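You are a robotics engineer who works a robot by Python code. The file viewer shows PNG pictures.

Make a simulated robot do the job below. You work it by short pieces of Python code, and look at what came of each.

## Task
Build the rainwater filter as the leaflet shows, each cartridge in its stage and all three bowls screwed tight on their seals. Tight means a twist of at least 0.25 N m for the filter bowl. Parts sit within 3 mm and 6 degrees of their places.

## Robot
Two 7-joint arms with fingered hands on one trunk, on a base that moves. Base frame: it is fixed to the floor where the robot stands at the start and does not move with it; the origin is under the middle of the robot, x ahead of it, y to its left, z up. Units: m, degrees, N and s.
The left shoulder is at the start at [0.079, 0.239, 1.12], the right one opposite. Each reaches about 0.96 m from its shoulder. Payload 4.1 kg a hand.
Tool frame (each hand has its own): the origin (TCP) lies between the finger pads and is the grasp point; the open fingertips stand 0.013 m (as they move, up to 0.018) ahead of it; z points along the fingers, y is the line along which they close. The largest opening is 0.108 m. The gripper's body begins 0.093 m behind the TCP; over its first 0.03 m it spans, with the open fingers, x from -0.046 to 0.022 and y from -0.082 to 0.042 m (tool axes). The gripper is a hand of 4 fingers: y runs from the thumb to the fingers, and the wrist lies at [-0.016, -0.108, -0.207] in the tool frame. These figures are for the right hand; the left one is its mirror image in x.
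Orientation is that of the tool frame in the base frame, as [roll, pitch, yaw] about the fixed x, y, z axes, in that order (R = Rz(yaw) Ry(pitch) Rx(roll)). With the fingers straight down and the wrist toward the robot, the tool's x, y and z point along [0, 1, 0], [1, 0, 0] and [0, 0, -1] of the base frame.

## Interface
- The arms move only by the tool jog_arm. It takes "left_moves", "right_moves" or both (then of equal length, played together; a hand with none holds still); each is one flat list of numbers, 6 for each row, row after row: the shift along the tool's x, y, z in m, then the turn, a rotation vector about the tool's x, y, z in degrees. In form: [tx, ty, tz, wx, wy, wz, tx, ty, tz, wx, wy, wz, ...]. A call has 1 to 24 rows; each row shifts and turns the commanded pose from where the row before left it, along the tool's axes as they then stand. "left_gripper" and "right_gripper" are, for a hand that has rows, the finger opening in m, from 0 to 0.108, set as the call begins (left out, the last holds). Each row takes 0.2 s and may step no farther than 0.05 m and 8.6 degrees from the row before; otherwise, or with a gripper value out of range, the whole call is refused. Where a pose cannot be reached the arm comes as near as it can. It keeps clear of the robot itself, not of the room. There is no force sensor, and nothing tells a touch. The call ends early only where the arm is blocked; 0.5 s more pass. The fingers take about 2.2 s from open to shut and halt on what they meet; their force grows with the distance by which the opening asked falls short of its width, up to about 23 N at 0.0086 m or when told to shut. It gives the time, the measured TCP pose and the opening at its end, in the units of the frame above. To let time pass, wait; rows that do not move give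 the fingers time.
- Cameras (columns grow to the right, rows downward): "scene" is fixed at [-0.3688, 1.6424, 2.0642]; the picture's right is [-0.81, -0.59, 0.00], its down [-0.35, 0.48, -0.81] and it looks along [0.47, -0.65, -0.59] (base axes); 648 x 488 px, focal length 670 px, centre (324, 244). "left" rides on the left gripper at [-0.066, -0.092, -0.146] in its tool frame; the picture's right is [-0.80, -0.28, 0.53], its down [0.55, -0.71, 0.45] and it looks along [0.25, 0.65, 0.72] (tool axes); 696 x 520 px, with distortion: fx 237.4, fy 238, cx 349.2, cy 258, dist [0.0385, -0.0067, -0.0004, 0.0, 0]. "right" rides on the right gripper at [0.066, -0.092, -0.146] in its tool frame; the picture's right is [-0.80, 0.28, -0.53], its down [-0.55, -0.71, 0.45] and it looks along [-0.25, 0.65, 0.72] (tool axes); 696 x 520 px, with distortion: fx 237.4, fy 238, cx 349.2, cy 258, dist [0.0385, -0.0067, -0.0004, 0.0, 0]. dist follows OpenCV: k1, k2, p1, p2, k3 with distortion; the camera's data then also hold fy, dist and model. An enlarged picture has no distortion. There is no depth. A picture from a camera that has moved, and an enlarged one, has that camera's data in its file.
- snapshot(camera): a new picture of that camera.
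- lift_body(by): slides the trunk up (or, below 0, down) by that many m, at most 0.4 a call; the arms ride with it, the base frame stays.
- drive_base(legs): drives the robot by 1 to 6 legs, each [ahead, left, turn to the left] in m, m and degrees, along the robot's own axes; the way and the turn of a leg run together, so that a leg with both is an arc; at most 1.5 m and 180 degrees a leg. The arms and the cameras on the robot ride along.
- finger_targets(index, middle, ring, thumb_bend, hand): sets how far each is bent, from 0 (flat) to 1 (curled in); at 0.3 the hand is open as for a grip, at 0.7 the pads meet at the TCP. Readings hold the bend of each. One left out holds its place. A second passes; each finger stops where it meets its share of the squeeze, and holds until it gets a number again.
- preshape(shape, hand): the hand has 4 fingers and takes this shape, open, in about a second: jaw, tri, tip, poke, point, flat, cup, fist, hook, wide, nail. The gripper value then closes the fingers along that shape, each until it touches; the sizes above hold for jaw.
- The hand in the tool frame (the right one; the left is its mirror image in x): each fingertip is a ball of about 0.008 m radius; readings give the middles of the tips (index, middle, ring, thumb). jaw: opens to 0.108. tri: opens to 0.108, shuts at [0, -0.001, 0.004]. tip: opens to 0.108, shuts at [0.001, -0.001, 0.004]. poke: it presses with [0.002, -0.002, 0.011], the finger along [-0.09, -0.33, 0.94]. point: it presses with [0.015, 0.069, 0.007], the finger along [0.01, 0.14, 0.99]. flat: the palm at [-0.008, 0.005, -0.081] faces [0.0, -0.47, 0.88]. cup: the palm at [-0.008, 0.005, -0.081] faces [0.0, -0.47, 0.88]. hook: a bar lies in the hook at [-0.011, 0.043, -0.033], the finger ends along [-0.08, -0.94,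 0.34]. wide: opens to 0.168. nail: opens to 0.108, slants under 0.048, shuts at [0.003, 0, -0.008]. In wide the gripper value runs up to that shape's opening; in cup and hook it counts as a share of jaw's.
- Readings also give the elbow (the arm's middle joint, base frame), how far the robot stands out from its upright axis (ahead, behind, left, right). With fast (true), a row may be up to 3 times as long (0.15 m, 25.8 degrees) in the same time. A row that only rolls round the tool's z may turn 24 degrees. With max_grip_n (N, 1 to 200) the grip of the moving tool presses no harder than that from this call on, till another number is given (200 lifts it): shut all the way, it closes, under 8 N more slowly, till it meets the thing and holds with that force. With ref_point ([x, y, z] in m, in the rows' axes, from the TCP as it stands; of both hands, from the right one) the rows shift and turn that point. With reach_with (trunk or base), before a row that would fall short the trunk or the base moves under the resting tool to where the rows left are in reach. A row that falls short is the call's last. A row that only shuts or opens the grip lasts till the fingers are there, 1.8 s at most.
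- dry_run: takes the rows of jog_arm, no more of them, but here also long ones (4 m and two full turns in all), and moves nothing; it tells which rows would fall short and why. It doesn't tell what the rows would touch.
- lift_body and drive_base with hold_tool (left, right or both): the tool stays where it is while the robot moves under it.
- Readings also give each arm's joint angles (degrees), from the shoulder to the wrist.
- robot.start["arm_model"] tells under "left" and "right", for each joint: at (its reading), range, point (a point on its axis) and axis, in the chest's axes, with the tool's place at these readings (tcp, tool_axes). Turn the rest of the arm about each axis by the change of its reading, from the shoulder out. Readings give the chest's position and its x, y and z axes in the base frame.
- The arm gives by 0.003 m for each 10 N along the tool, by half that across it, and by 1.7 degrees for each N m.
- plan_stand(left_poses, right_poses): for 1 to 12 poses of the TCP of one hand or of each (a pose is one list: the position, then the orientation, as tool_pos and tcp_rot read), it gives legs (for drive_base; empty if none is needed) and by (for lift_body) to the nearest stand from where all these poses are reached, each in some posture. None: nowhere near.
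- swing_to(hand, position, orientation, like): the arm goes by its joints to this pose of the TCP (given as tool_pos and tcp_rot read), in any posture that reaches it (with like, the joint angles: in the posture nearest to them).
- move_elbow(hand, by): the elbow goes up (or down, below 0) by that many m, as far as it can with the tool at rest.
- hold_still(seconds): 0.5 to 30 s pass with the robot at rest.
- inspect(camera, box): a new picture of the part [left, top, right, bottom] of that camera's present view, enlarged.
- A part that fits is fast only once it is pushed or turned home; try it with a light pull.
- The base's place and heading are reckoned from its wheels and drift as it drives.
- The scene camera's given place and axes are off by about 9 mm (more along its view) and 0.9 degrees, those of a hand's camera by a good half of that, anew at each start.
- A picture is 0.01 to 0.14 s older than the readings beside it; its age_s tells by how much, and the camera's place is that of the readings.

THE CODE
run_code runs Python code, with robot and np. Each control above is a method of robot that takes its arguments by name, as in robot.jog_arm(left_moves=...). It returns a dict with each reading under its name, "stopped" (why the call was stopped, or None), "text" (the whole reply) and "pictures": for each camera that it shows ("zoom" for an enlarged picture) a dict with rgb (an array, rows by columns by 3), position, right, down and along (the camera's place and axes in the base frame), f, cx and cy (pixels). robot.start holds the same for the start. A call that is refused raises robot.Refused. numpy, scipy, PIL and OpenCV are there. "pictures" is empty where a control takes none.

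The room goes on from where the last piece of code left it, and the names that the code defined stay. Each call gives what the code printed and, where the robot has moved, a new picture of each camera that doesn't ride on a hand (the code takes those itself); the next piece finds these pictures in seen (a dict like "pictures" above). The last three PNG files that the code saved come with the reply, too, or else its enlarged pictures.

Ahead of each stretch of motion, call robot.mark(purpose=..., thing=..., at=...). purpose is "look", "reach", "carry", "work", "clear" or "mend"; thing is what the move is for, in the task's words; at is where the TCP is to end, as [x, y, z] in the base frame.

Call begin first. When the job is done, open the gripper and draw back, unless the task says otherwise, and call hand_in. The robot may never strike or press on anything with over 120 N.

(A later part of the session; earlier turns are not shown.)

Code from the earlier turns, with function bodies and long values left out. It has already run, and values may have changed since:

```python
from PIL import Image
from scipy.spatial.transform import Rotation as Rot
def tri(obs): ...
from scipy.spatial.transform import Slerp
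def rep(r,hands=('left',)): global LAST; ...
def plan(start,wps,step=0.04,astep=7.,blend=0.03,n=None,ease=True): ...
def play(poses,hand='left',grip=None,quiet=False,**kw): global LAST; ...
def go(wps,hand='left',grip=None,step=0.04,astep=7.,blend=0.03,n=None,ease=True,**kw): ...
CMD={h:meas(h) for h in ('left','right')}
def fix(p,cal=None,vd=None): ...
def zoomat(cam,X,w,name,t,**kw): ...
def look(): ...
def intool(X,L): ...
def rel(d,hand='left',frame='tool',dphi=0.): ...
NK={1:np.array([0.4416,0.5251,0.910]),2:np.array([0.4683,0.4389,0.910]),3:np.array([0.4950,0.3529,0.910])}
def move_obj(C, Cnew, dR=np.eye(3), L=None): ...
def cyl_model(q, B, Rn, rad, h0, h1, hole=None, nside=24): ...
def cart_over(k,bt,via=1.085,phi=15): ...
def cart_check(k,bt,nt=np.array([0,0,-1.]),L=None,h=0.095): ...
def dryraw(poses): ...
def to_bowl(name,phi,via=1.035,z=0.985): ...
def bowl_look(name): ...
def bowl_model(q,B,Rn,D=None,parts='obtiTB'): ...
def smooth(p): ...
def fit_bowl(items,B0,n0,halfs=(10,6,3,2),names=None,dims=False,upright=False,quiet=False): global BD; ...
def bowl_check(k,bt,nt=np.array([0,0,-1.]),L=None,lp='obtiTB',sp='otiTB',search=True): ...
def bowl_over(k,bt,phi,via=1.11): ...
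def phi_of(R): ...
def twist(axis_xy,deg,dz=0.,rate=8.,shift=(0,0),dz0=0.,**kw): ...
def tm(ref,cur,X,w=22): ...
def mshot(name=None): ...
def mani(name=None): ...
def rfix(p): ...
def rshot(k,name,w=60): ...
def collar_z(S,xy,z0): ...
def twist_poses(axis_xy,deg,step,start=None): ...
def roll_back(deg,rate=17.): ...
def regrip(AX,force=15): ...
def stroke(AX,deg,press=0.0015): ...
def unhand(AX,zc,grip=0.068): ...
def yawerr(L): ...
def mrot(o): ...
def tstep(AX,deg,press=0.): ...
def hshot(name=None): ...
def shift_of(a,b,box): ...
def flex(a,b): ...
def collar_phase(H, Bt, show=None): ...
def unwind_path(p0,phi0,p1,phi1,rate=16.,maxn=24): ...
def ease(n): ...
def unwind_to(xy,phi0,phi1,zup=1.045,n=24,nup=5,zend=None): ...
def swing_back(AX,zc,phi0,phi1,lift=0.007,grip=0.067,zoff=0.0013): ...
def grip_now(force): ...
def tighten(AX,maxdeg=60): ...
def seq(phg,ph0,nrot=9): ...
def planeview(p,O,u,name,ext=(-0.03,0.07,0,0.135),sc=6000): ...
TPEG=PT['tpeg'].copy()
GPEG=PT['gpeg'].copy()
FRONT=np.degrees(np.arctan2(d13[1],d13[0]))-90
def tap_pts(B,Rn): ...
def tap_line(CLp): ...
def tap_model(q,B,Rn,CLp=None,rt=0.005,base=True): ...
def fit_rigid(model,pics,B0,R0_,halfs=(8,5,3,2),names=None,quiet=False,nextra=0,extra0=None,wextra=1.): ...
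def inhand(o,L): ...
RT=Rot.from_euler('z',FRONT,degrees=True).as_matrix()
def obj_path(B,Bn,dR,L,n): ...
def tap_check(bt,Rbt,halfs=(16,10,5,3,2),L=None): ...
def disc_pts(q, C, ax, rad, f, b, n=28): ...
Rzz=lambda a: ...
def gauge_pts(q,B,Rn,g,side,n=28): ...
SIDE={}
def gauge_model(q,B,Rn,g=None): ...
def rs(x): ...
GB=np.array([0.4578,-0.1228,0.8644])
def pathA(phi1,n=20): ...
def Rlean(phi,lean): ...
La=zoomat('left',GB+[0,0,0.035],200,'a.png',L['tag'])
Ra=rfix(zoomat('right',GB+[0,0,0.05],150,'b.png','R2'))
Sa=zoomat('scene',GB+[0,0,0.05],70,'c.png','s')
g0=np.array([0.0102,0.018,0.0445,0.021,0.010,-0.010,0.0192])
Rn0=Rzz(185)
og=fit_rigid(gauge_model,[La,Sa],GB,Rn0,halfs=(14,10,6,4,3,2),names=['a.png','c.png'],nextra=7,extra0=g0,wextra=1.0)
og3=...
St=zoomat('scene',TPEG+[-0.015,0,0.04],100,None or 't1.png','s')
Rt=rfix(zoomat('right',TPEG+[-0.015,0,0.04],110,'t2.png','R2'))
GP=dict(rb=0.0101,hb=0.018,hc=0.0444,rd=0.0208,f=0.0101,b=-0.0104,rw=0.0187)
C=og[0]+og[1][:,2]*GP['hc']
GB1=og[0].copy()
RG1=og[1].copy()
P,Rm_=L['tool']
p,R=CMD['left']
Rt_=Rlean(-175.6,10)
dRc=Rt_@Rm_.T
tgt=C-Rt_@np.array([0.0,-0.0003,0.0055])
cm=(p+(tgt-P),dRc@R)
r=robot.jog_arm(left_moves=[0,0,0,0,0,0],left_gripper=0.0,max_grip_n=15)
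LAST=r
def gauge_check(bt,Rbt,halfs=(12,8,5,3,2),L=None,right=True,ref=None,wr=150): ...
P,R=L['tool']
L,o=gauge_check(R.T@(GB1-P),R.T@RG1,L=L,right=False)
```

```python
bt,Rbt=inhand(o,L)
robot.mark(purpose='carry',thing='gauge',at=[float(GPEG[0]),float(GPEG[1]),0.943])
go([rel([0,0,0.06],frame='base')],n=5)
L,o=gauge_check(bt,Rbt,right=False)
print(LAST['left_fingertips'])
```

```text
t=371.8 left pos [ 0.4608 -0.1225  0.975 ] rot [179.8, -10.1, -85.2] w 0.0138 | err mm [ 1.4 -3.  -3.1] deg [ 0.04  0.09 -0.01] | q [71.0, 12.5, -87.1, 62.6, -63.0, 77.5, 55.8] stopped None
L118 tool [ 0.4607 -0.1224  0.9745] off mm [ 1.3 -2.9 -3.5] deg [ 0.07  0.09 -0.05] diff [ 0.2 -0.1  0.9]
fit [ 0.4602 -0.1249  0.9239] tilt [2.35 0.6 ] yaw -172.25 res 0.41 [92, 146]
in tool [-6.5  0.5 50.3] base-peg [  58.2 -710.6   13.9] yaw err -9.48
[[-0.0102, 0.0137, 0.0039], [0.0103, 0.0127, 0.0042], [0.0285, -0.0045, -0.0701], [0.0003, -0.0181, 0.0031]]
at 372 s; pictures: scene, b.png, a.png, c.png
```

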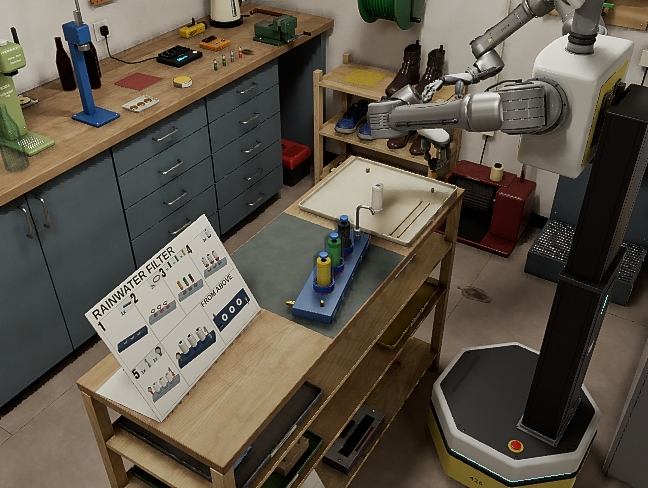

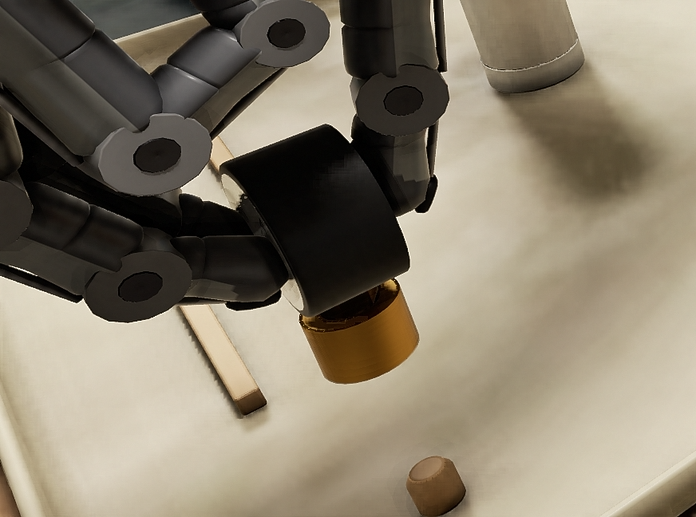

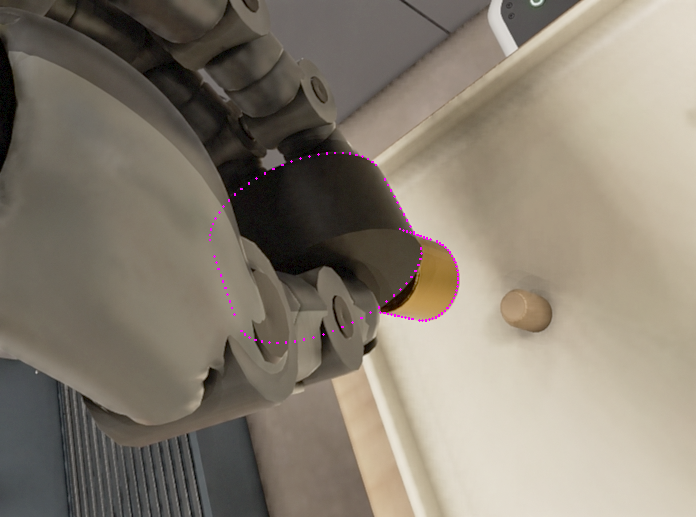

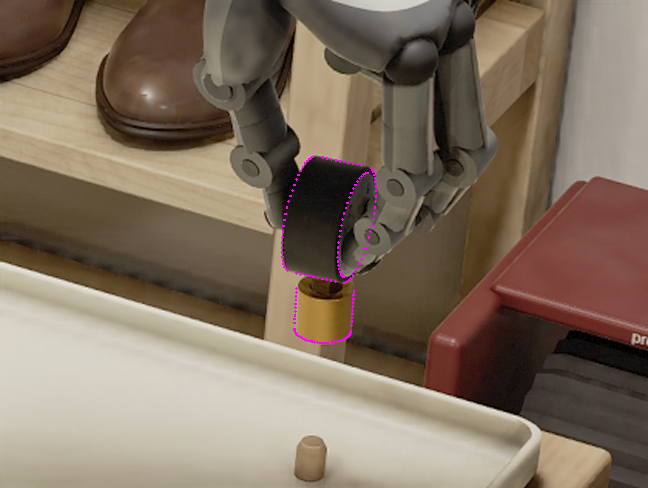

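```python
bt,Rbt=inhand(o,L)
dR=RT@o[1].T
end=move_obj(o[0],GPEG+[0,0,0.012],dR,L)
p,R=CMD['left']; Re=end[1]
Rm=Slerp([0,1],Rot.from_matrix(np.array([R,Re])))
wps=[(np.array([0.44,0.03,1.075]),Rm(0.25).as_matrix()),(np.array([0.405,0.25,1.11]),Rm(0.6).as_matrix()),(np.array([end[0][0]-0.004,end[0][1]+0.012,1.10]),Re),(end[0]+[0,0,0.025],Re),end]
ps=plan(CMD['left'],wps,step=0.044,astep=7,blend=[0.08,0.08,0.045,0.01])
print(len(ps),dryraw(ps),np.round(end[0],4),round(phi_of(Re),1))
for a,b in ps[-9:]: print(np.round(a,3), 'gauge base to bowl1 axis',round(np.linalg.norm((a+b@bt)[:2]-np.array(NK[1])[:2]),3),'z',round((a+b@bt)[2],3))
```

```text
22 every row is in reach [0.3989 0.5903 0.9761] -165.8
[0.401 0.405 1.106] gauge base to bowl1 axis 0.129 z 1.055
[0.399 0.447 1.104] gauge base to bowl1 axis 0.09 z 1.054
[0.398 0.489 1.103] gauge base to bowl1 axis 0.057 z 1.053
[0.397 0.531 1.102] gauge base to bowl1 axis 0.043 z 1.051
[0.396 0.573 1.099] gauge base to bowl1 axis 0.064 z 1.048
[0.396 0.597 1.068] gauge base to bowl1 axis 0.083 z 1.018
[0.398 0.593 1.027] gauge base to bowl1 axis 0.079 z 0.976
[0.399 0.59  0.991] gauge base to bowl1 axis 0.075 z 0.94
[0.399 0.59  0.976] gauge base to bowl1 axis 0.075 z 0.925
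at 372 s; pictures: scene
```

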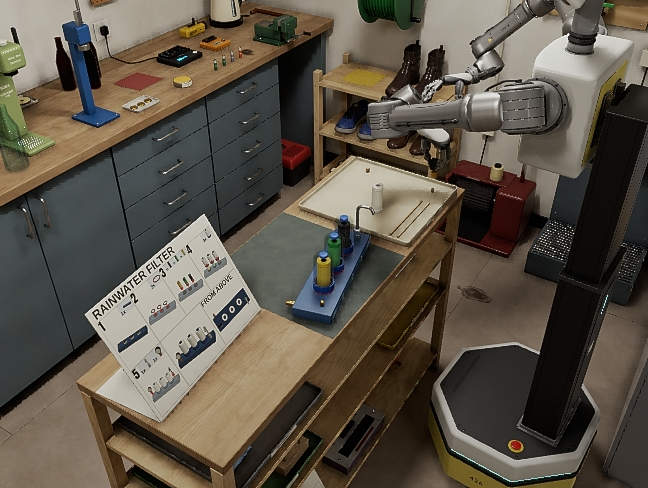

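```python
ps=plan(CMD['left'],wps[:-1]+[(end[0]+[0,0,0.003],Re)],step=0.044,astep=7,blend=[0.08,0.08,0.045,0.01],n=23)+[end]
robot.mark(purpose='carry',thing='gauge',at=[float(v) for v in end[0]])
play(ps)
L,o=gauge_check(bt,Rbt,right=False,wr=60)
```

```text
t=377.9 left pos [0.4013 0.589  0.9721] rot [-177.5, -9.8, -76.5] w 0.0155 | err mm [ 2.4 -1.3 -4. ] deg [-0.01 -0.19 -0.32] | q [43.7, 82.9, -83.1, 65.6, -63.1, 87.0, -6.7] stopped None
L119 tool [0.4016 0.5894 0.9722] off mm [ 2.8 -0.9 -3.9] deg [ 0.05 -0.19 -0.39] diff [-0.6 -0.8 -0.2]
fit [0.4049 0.588  0.9227] tilt [-1.2  0.5] yaw -163.63 res 0.52 [94, 150]
in tool [-6.3 -0.7 49.2] base-peg [ 2.9  2.3 12.8] yaw err -0.86
at 378 s; pictures: scene, b.png, a.png, c.png
```

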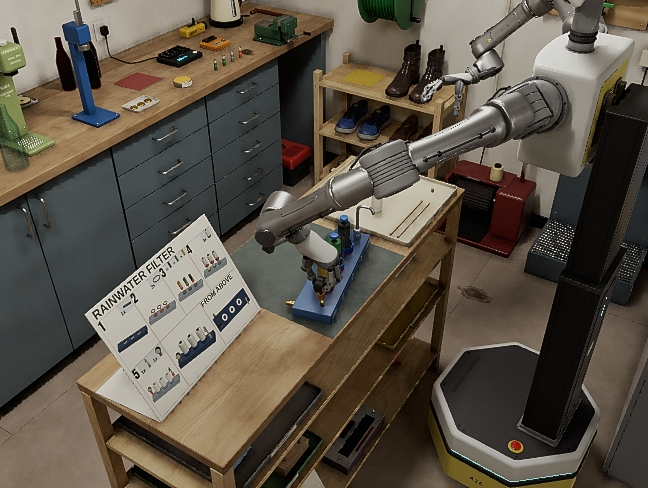

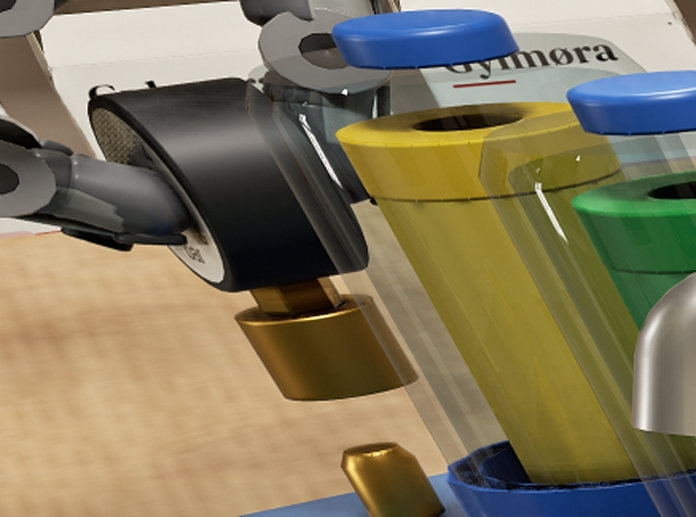

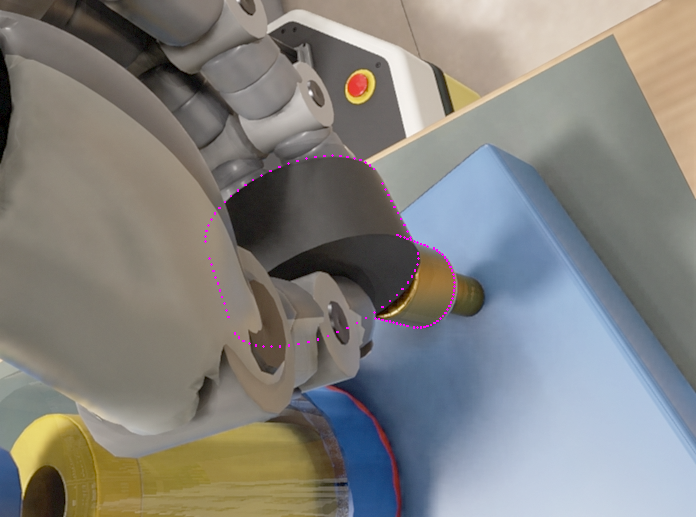

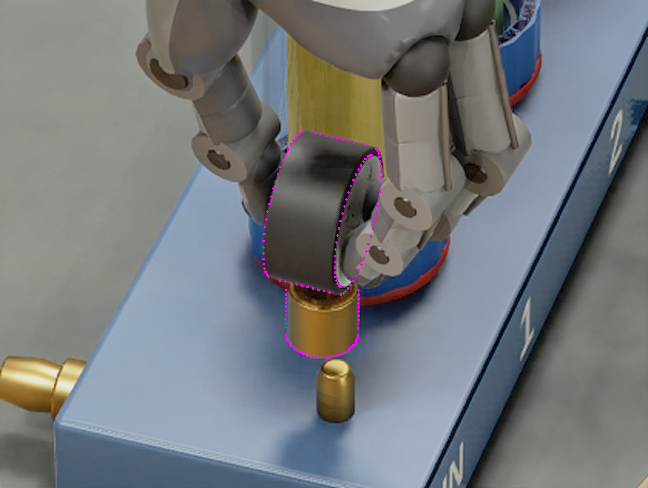

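```python
def peg_model(q,B,Rn,g=None):
    r=0.0058 if g is None else g[0]
    return cyl_model(q,B,np.eye(3),r,0,0.011,None,nside=14)
Pl=zoomat('left',GPEG+[0,0,0.0],90,'a.png',L['tag']); Ps=zoomat('scene',GPEG+[0,0,0.0],40,'c.png','s'); Pr=rfix(zoomat('right',GPEG+[0,0,0.01],60,'b.png','R2'))
op=fit_rigid(peg_model,[Pl,Ps],np.r_[GPEG[:2],0.894],np.eye(3),halfs=(14,10,6,4,3),names=['a.png','c.png'],nextra=1,extra0=np.array([0.0058]),wextra=0.3); print(op[3])
SIDE.clear()
o3=fit_rigid(gauge_model,[L['La'],L['Sa'],Pr],o[0],o[1],halfs=(12,8,5,3,2),names=[None,None,'b.png'])
print('peg top by points',tri([(fix(L['Sa']),336,368),(fix(L['Ra']),371,449)]))
```

```text
fit [0.4025 0.585  0.8933] tilt [ -0.   -42.14] yaw -0.0 res 0.58 [56, 58]
[-0.0004]
fit [0.4034 0.5895 0.9242] tilt [-0.87 -0.53] yaw -165.39 res 0.53 [55, 147, 109]
peg top by points (array([0.4012, 0.5866, 0.9108]), [0.1, 0.1])
at 378 s; pictures: a.png, c.png, b.png
```

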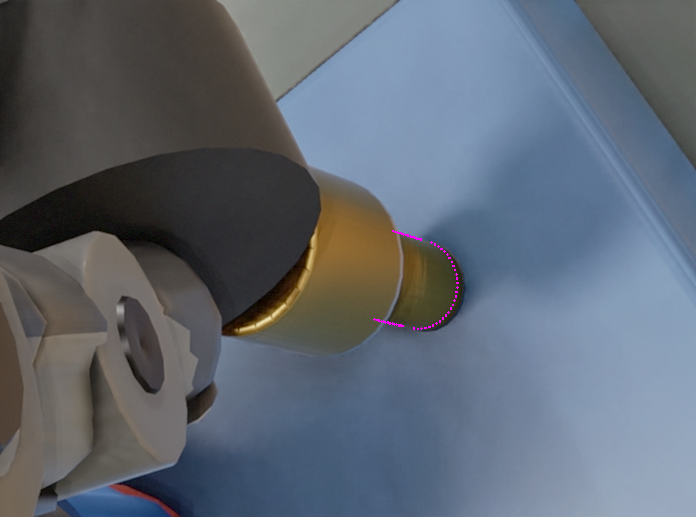

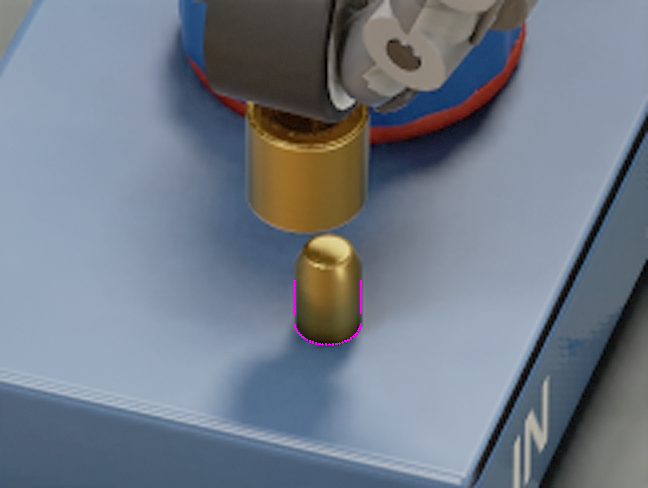

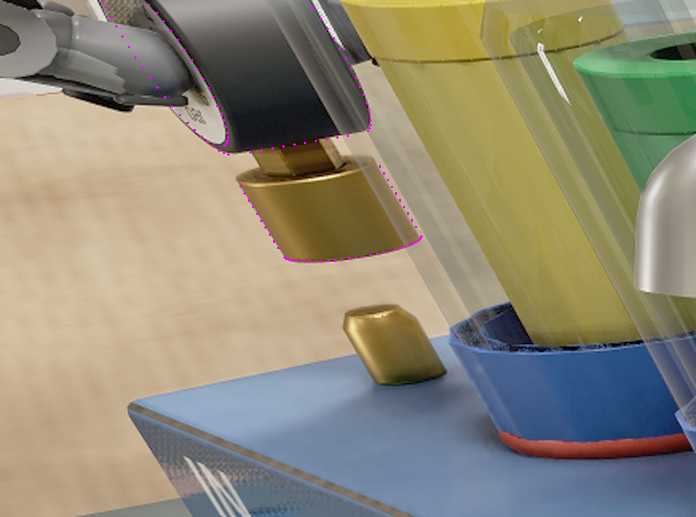

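```python
Rav=Rot.from_matrix(np.array([o[1],o3[1]])).mean().as_matrix()
dR=RT@Rav.T
ps=obj_path(o[0],o[0]+np.array([-0.0023,-0.003,-0.012]),dR,L,4)
robot.mark(purpose='carry',thing='gauge',at=[float(v) for v in ps[-1][0]])
bt,Rbt=inhand(o,L)
play(ps)
L,o=gauge_check(bt,Rbt,right=False,wr=60)
SIDE.clear(); o3=fit_rigid(gauge_model,[L['Sa'],L['Ra']],o[0],o[1],halfs=(12,8,5,3,2),names=[None,'b.png'])
print('scene+right: foot - peg',np.round((o3[0]-np.array([0.4012,0.5866,0.9108]))*1000,1))
Ps=zoomat('scene',GPEG+[0,0,0.0],40,'c.png','s')
```

```text
t=379.1 left pos [0.3989 0.585  0.96  ] rot [-178.4, -9.6, -74.7] w 0.0155 | err mm [ 1.5 -2.2 -4.2] deg [-0.01 -0.31 -0.42] | q [42.8, 81.5, -83.3, 64.3, -62.2, 86.6, -5.5] stopped None
L120 tool [0.3995 0.585  0.9601] off mm [ 2.1 -2.2 -4.1] deg [ 0.   -0.31 -0.38] diff [-1.2 -0.1 -0.2]
fit [0.402  0.5836 0.9103] tilt [-0.45  0.56] yaw -162.2 res 0.47 [94, 149]
in tool [-6.2 -0.7 49.4] base-peg [ 0.  -2.1  0.4] yaw err 0.57
fit [0.401  0.5842 0.9117] tilt [-0.5  1.1] yaw -163.02 res 0.6 [150, 149]
scene+right: foot - peg [-0.2 -2.4  0.9]
at 379 s; pictures: scene, a.png, b.png, c.png
```

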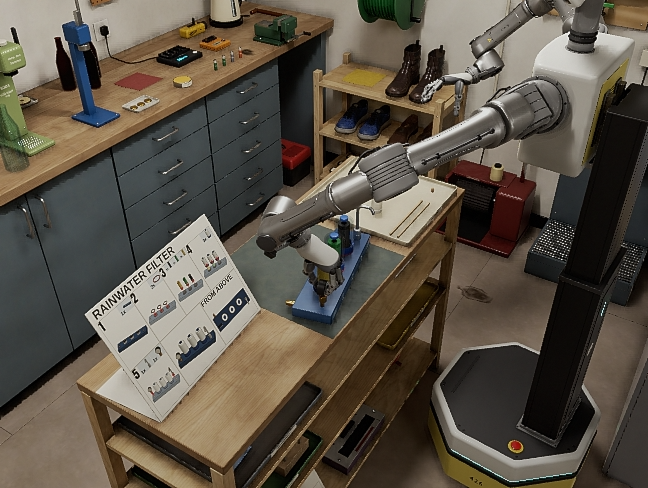

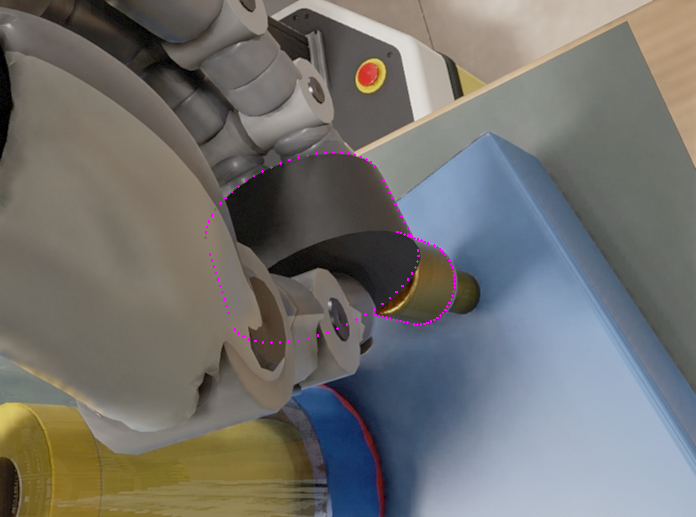

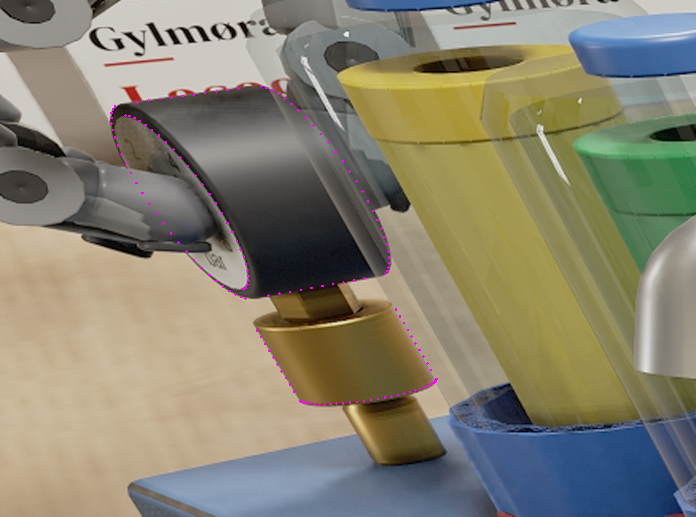

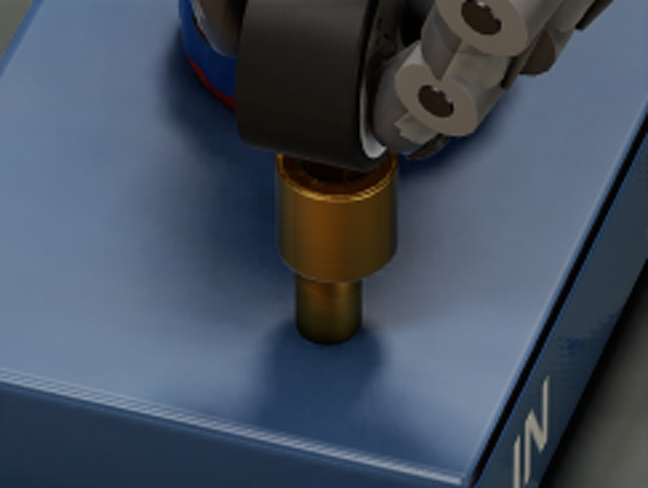

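```python
p,R=CMD['left']
d=np.array([0.0004,0.0019,0])
ps=[(p+d+np.array([0,0,-z]),R) for z in (0.0,0.001,0.004,0.007,0.009)]
robot.mark(purpose='carry',thing='gauge',at=[float(v) for v in ps[-1][0]])
bt,Rbt=inhand(o,L)
play(ps)
L,o=gauge_check(bt,Rbt,right=False,wr=60)
SIDE.clear(); o3=fit_rigid(gauge_model,[L['Sa'],L['Ra']],o[0],o[1],halfs=(12,8,5,3,2),names=[None,'b.png'])
print('scene+right: foot - peg',np.round((o3[0]-np.array([0.4012,0.5866,0.9108]))*1000,1))
Ps=zoomat('scene',GPEG+[0,0,0.0],40,'c.png','s')
```

```text
t=380.6 left pos [0.4003 0.5871 0.9512] rot [-178.4, -9.6, -74.7] w 0.0155 | err mm [ 2.5 -2.  -4. ] deg [-0.01 -0.31 -0.42] | q [42.3, 80.5, -83.4, 62.9, -62.2, 86.3, -6.2] stopped None
L121 tool [0.4007 0.5872 0.9512] off mm [ 2.9 -1.8 -4. ] deg [ 0.02 -0.36 -0.41] diff [-0.8 -0.3  0. ]
fit [0.4028 0.5854 0.9012] tilt [-0.23  0.13] yaw -162.04 res 0.59 [89, 149]
in tool [-6.  -0.1 49.7] base-peg [ 0.8 -0.3 -8.7] yaw err 0.73
fit [0.4012 0.5868 0.9033] tilt [-0.13  0.3 ] yaw -162.82 res 0.72 [151, 147]
scene+right: foot - peg [ 0.   0.2 -7.5]
at 381 s; pictures: scene, a.png, b.png, c.png
```

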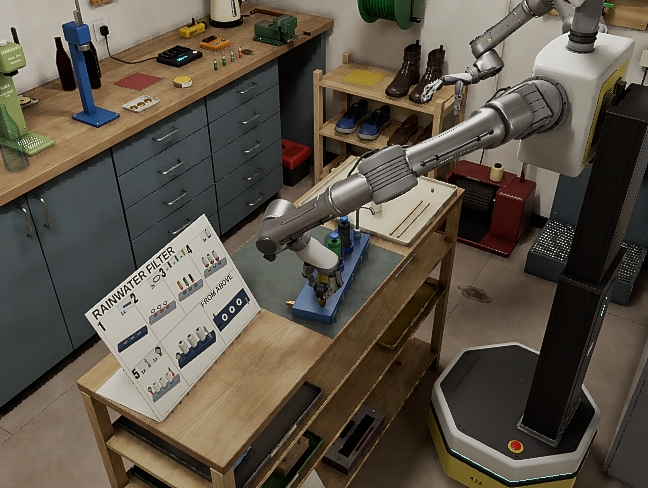

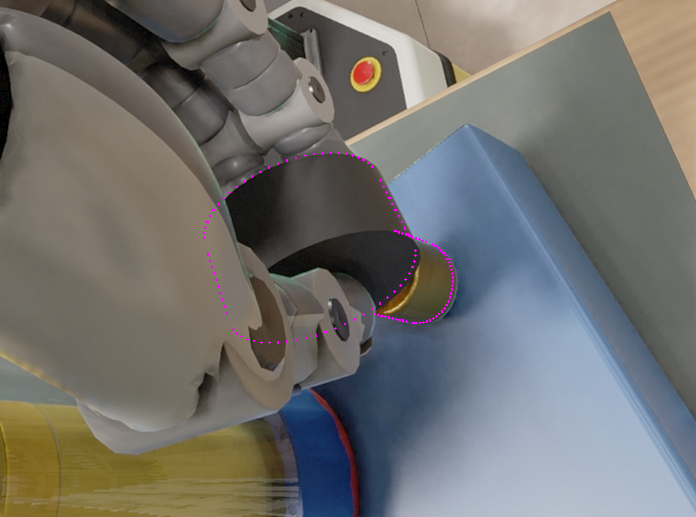

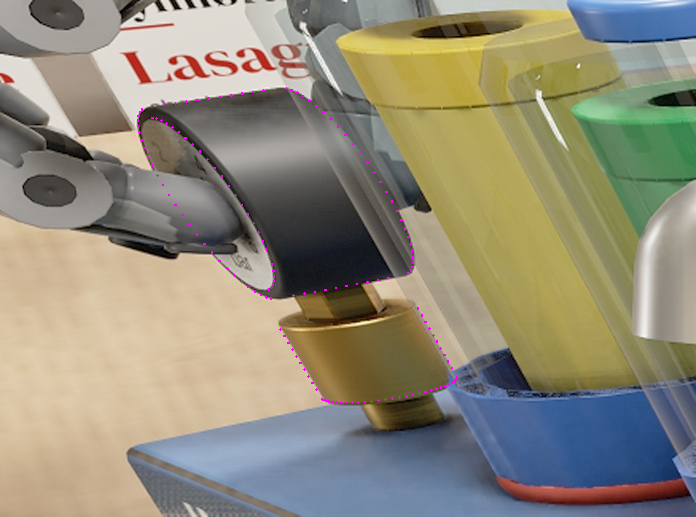

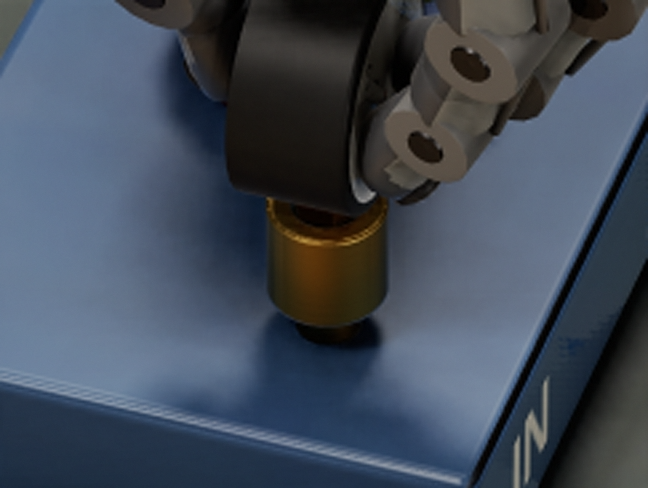

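```python
p,R=CMD['left']
ps=[(p+np.array([0,0,-z]),R) for z in (0.003,0.006,0.009,0.0115,0.0125)]
robot.mark(purpose='work',thing='gauge',at=[float(v) for v in ps[-1][0]])
bt,Rbt=inhand(o,L)
play(ps)
L,o=gauge_check(bt,Rbt,right=False,wr=60,halfs=(18,12,8,5,3,2))
SIDE.clear(); o3=fit_rigid(gauge_model,[L['Sa'],L['Ra']],o[0],o[1],halfs=(12,8,5,3,2),names=[None,'b.png'])
print('scene+right: foot - peg',np.round((o3[0]-np.array([0.4012,0.5866,0.9108]))*1000,1))
Ps=zoomat('scene',GPEG+[0,0,0.0],40,'c.png','s'); Ps0=Ps; Pr0=rfix(zoomat('right',GPEG+[0,0,0.0],60,'b.png','R2'))
```

```text
t=382.1 left pos [0.3991 0.587  0.9421] rot [-178.3, -9.6, -74.6] w 0.0161 | err mm [ 1.3 -2.1 -0.6] deg [ 0.02 -0.41 -0.3 ] | q [43.2, 79.5, -85.9, 61.7, -61.1, 85.1, -7.1] stopped None
L122 tool [0.3993 0.5875 0.9419] off mm [ 1.4 -1.5 -0.7] deg [ 0.03 -0.41 -0.31] diff [-0.3 -1.1  0.3]
fit [0.402  0.586  0.8944] tilt [0.06 0.22] yaw -161.92 res 0.57 [80, 147]
in tool [-5.7 -0.8 47.3] base-peg [ -0.    0.4 -15.5] yaw err 0.85
fit [0.4017 0.5862 0.8949] tilt [-0.11  0.2 ] yaw -162.66 res 0.61 [147, 140]
scene+right: foot - peg [  0.5  -0.4 -15.9]
at 382 s; pictures: scene, a.png, c.png, b.png
```

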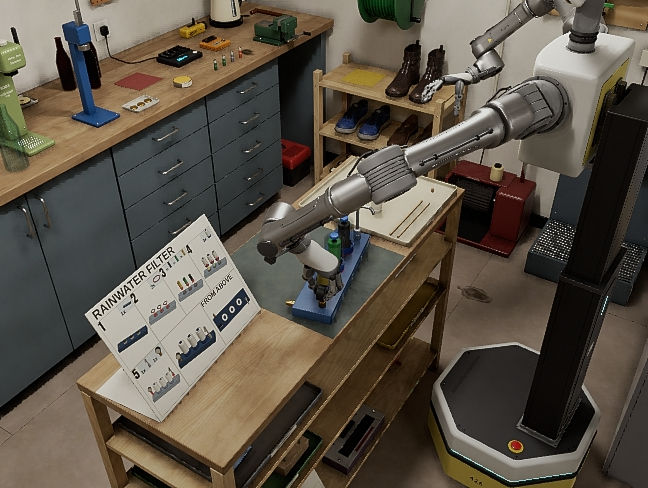

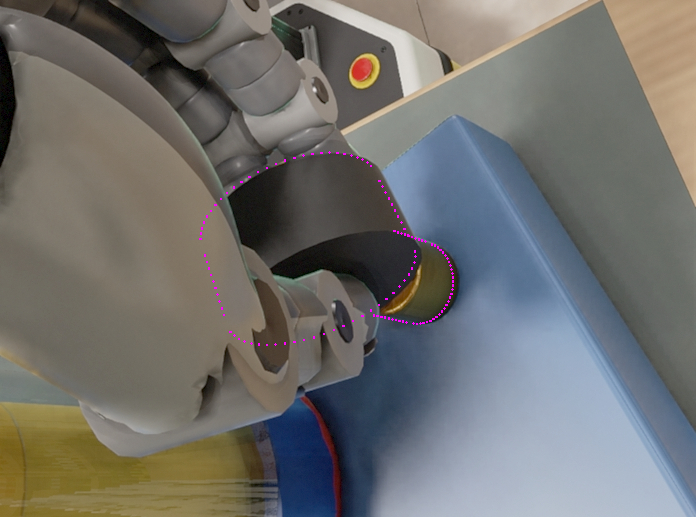

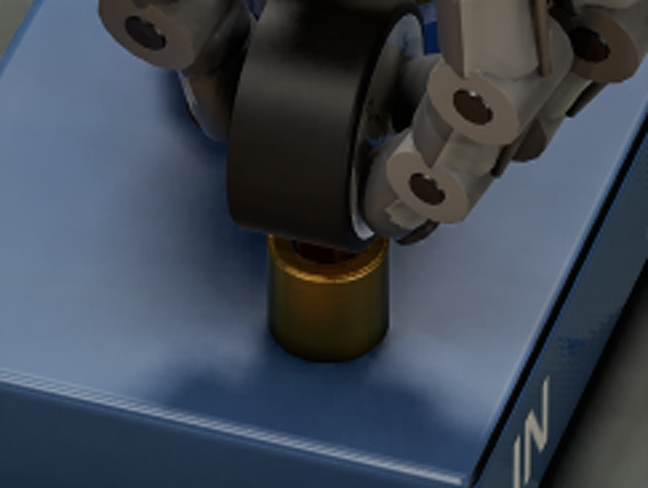

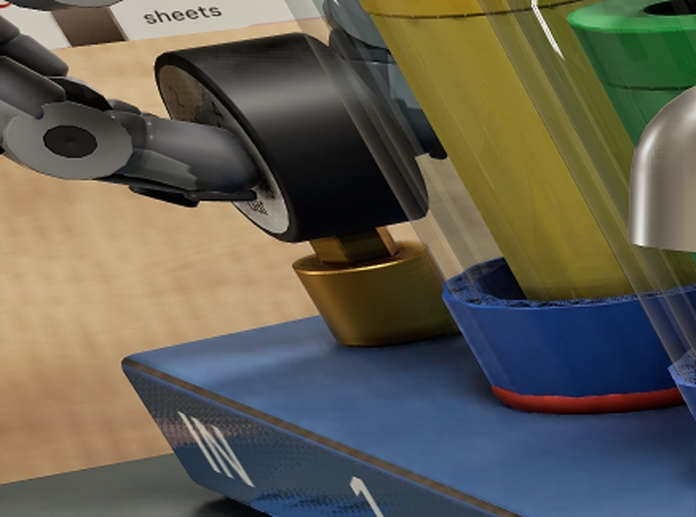

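```python
p,R=CMD['left']
ps=[(p+np.array([0,0,z]),R) for z in (0.003,0.006,0.007)]
robot.mark(purpose='work',thing='gauge',at=[float(v) for v in ps[-1][0]])
bt,Rbt=inhand(o,L)
play(ps)
L,o=gauge_check(bt,Rbt,right=False,wr=60,halfs=(18,12,8,5,3,2))
Ps=zoomat('scene',GPEG+[0,0,0.0],40,'c.png','s'); Pr=rfix(zoomat('right',GPEG+[0,0,0.0],60,'b.png','R2'))
```

```text
t=383.2 left pos [0.4002 0.5866 0.9433] rot [-178.4, -9.6, -74.7] w 0.0156 | err mm [ 2.4 -2.5 -6.4] deg [-0.01 -0.31 -0.42] | q [43.3, 79.9, -85.8, 62.3, -61.1, 85.2, -6.8] stopped None
L123 tool [0.4005 0.5869 0.9431] off mm [ 2.7 -2.1 -6.6] deg [-0.03 -0.3  -0.38] diff [-0.5 -0.7  0.4]
fit [0.4027 0.5851 0.8934] tilt [-0.02  0.28] yaw -161.99 res 0.52 [91, 147]
in tool [-6.  -0.3 49.4] base-peg [  0.7  -0.6 -16.5] yaw err 0.78
at 383 s; pictures: scene, a.png, c.png, b.png
```

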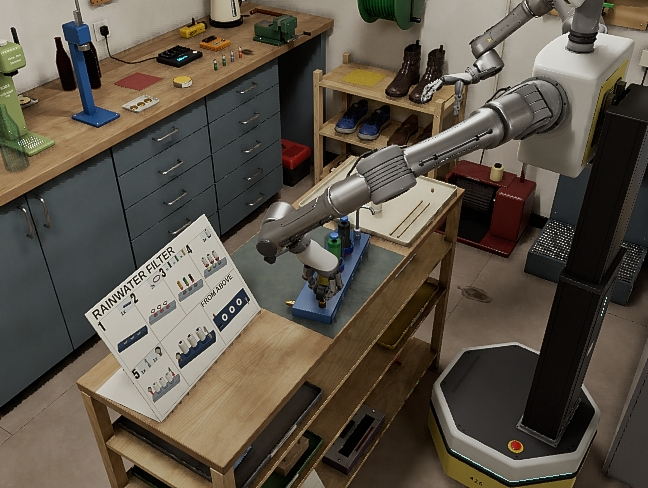

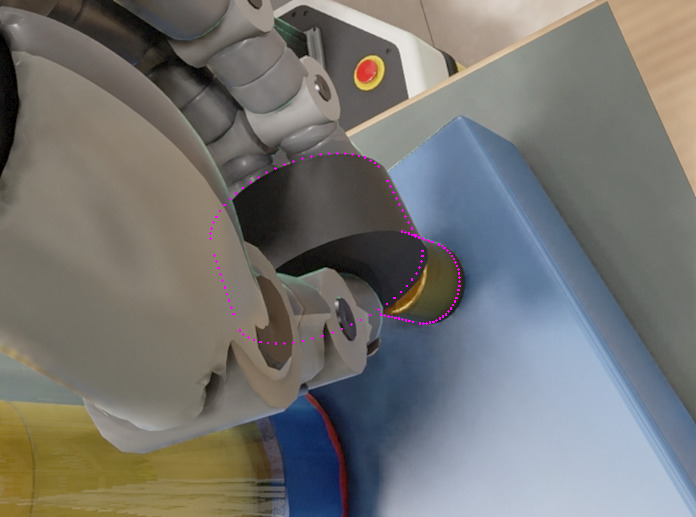

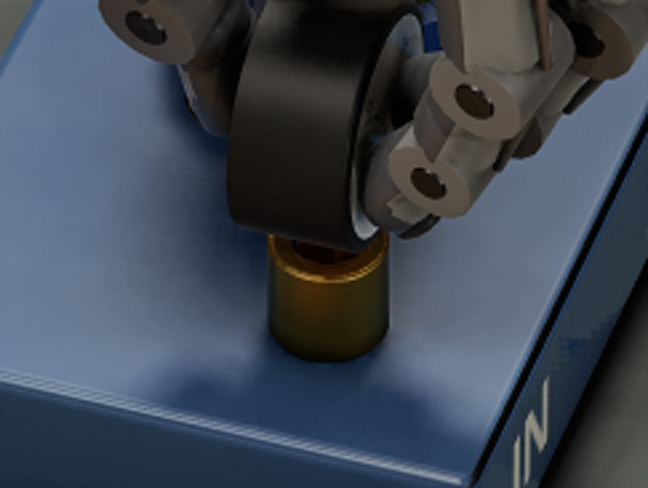

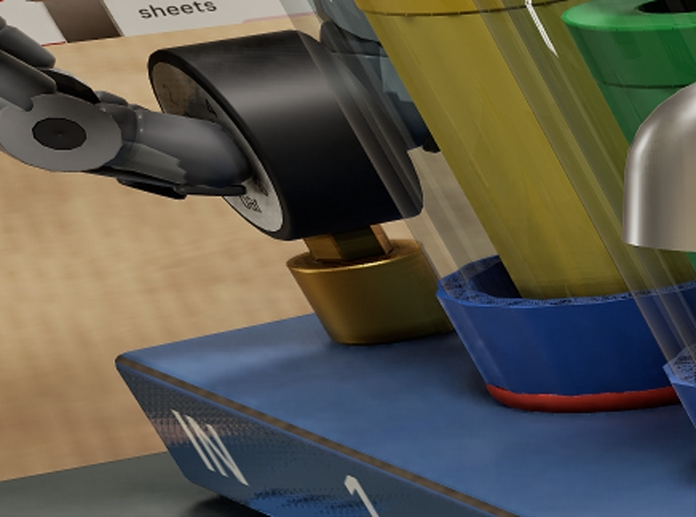

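```python
p,R=CMD['left']
p0=p+np.array([0,0,-0.003])
endp=np.array([0.25,0.57,1.13])
ps=[(p0,R),(p0,R),(p0+[0,0,0.001],R)]+plan((p0+[0,0,0.001],R),[(p0+[0,0.008,0.13],R),(endp,R)],step=0.042,blend=0.06)
print(len(ps),dryraw(ps))
assert 'every row' in dryraw(ps)
robot.mark(purpose='clear',thing='gauge',at=[float(v) for v in endp])
play(ps,grip=0.09)
L=look()
Sf=zoomat('scene',np.array([0.45,0.44,0.94]),190,'a.png','s'); Rf=rfix(zoomat('right',np.array([0.45,0.40,0.94]),150,'b.png','R2'))
Lf=robot.snapshot(camera='left')['pictures']['left']; Image.fromarray(np.asarray(Lf['rgb'])).save('c.png')
```

```text
12 every row is in reach
t=386.3 left pos [0.2527 0.5682 1.1261] rot [-178.5, -9.6, -74.7] w 0.0904 | err mm [ 2.7 -1.8 -3.9] deg [-0.04 -0.22 -0.44] | q [42.4, 115.3, -83.1, 101.1, -58.5, 85.5, -2.6] stopped None
L124 tool [0.2525 0.5692 1.1264] off mm [ 2.5 -0.8 -3.6] deg [-0.04 -0.17 -0.42] diff [ 0.5 -2.1 -0.6]
at 386 s; pictures: scene, a.png, b.png, c.png
```

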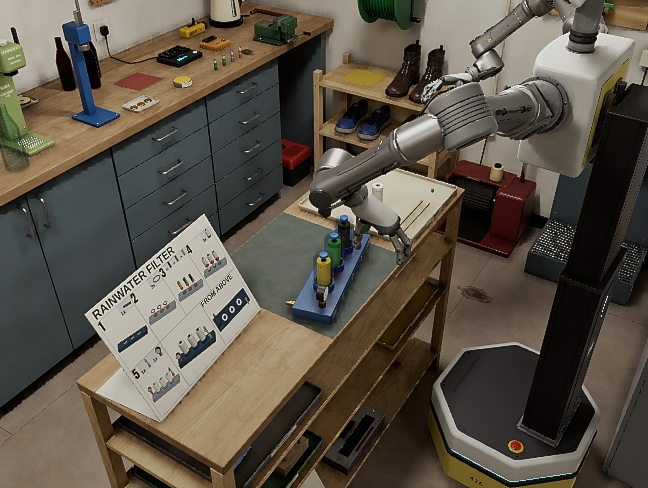

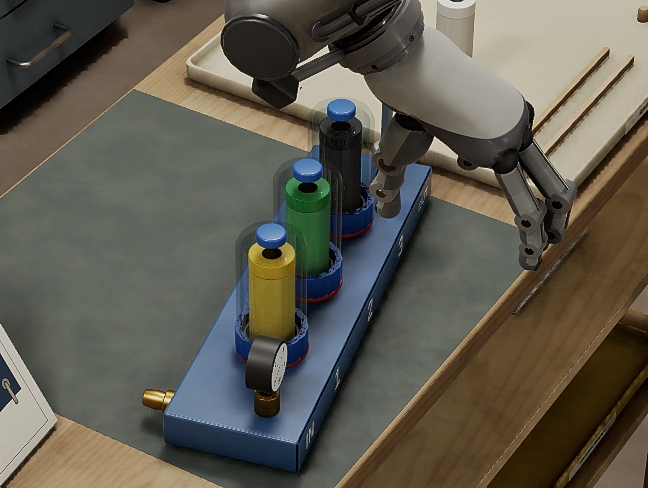

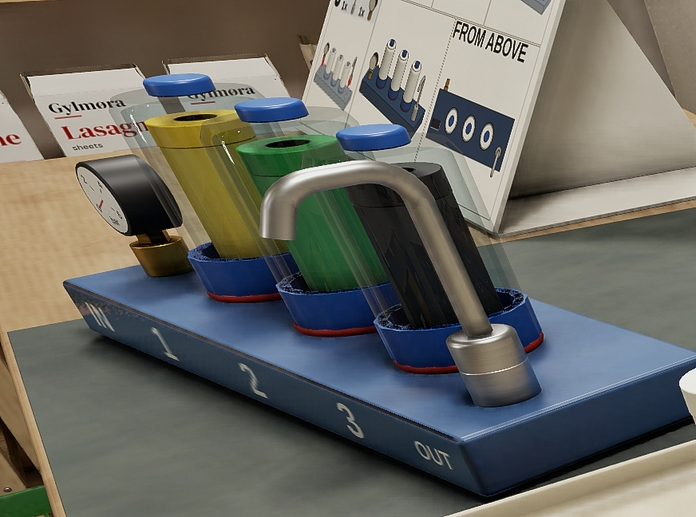

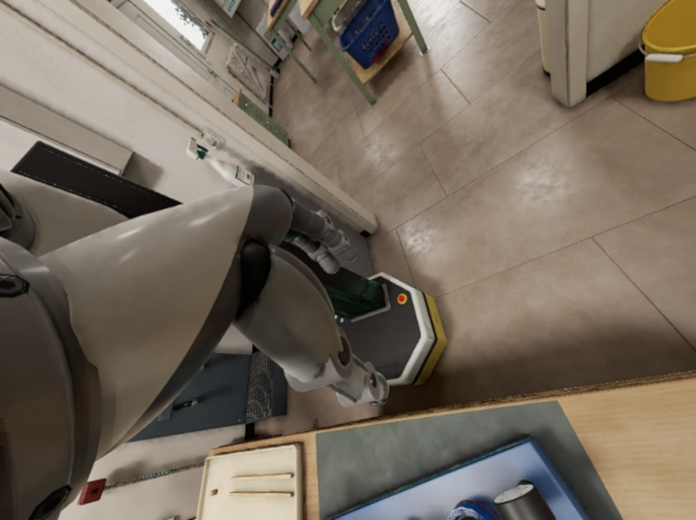

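```python
SIDE.clear()
Sa=zoomat('scene',GPEG+[0,0,0.02],60,'c.png','s'); Ra=rfix(zoomat('right',GPEG+[0,0,0.02],60,'b.png','R2'))
of=fit_rigid(gauge_model,[Sa,Ra],np.array([0.4017,0.5862,0.8945]),RT,halfs=(12,8,5,3,2))
print('gauge yaw err',round(np.degrees(np.arctan2(of[1][1,0],of[1][0,0]))-FRONT,2))
_=mani()
Lz=zoomat('scene',np.array([0.58,0.87,0.97]),200,'a.png','s')
Rz_=rfix(zoomat('right',np.array([0.47,0.42,0.91]),110,'b.png','R2'))
Sz=zoomat('scene',np.array([0.45,0.47,0.93]),110,'c.png','s')
```

```text
fit [0.4011 0.5868 0.8957] tilt [-0.04  0.22] yaw -162.83 res 0.5 [154, 147]
gauge yaw err -0.06
manifold {'gpeg': ([34.4, -28.4], 0.59), 'tpeg': ([3.7, -8.0], 0.49), 'cBL': ([-0.0, -0.0], 1.0), 'cFL': ([0.0, 0.0], 1.0), 'cBR': ([-0.0, 0.0], 0.99)}
at 386 s; pictures: a.png, b.png, c.png
```

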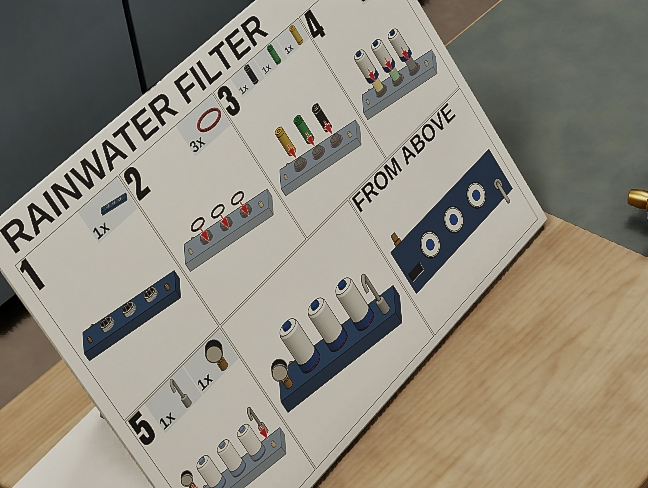

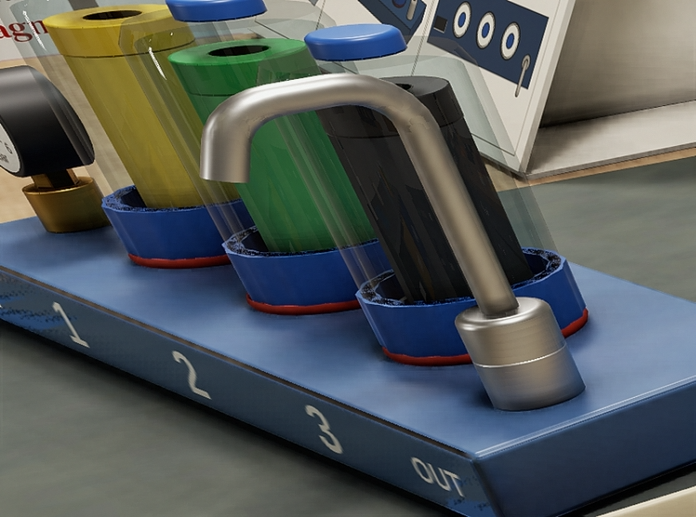

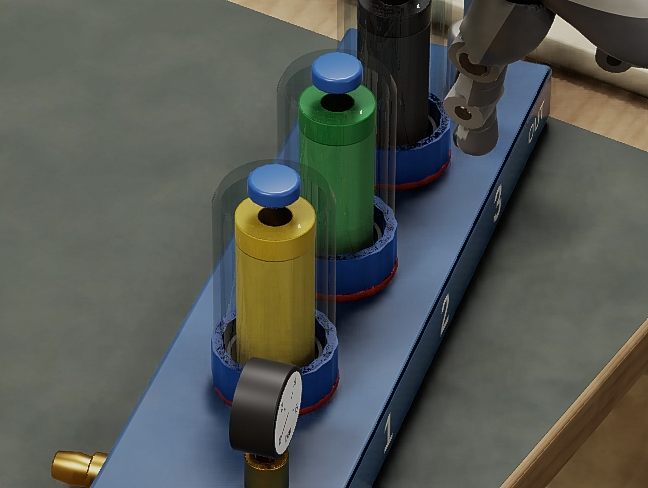

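Request:
hand_in()

```text
Handed in.
```

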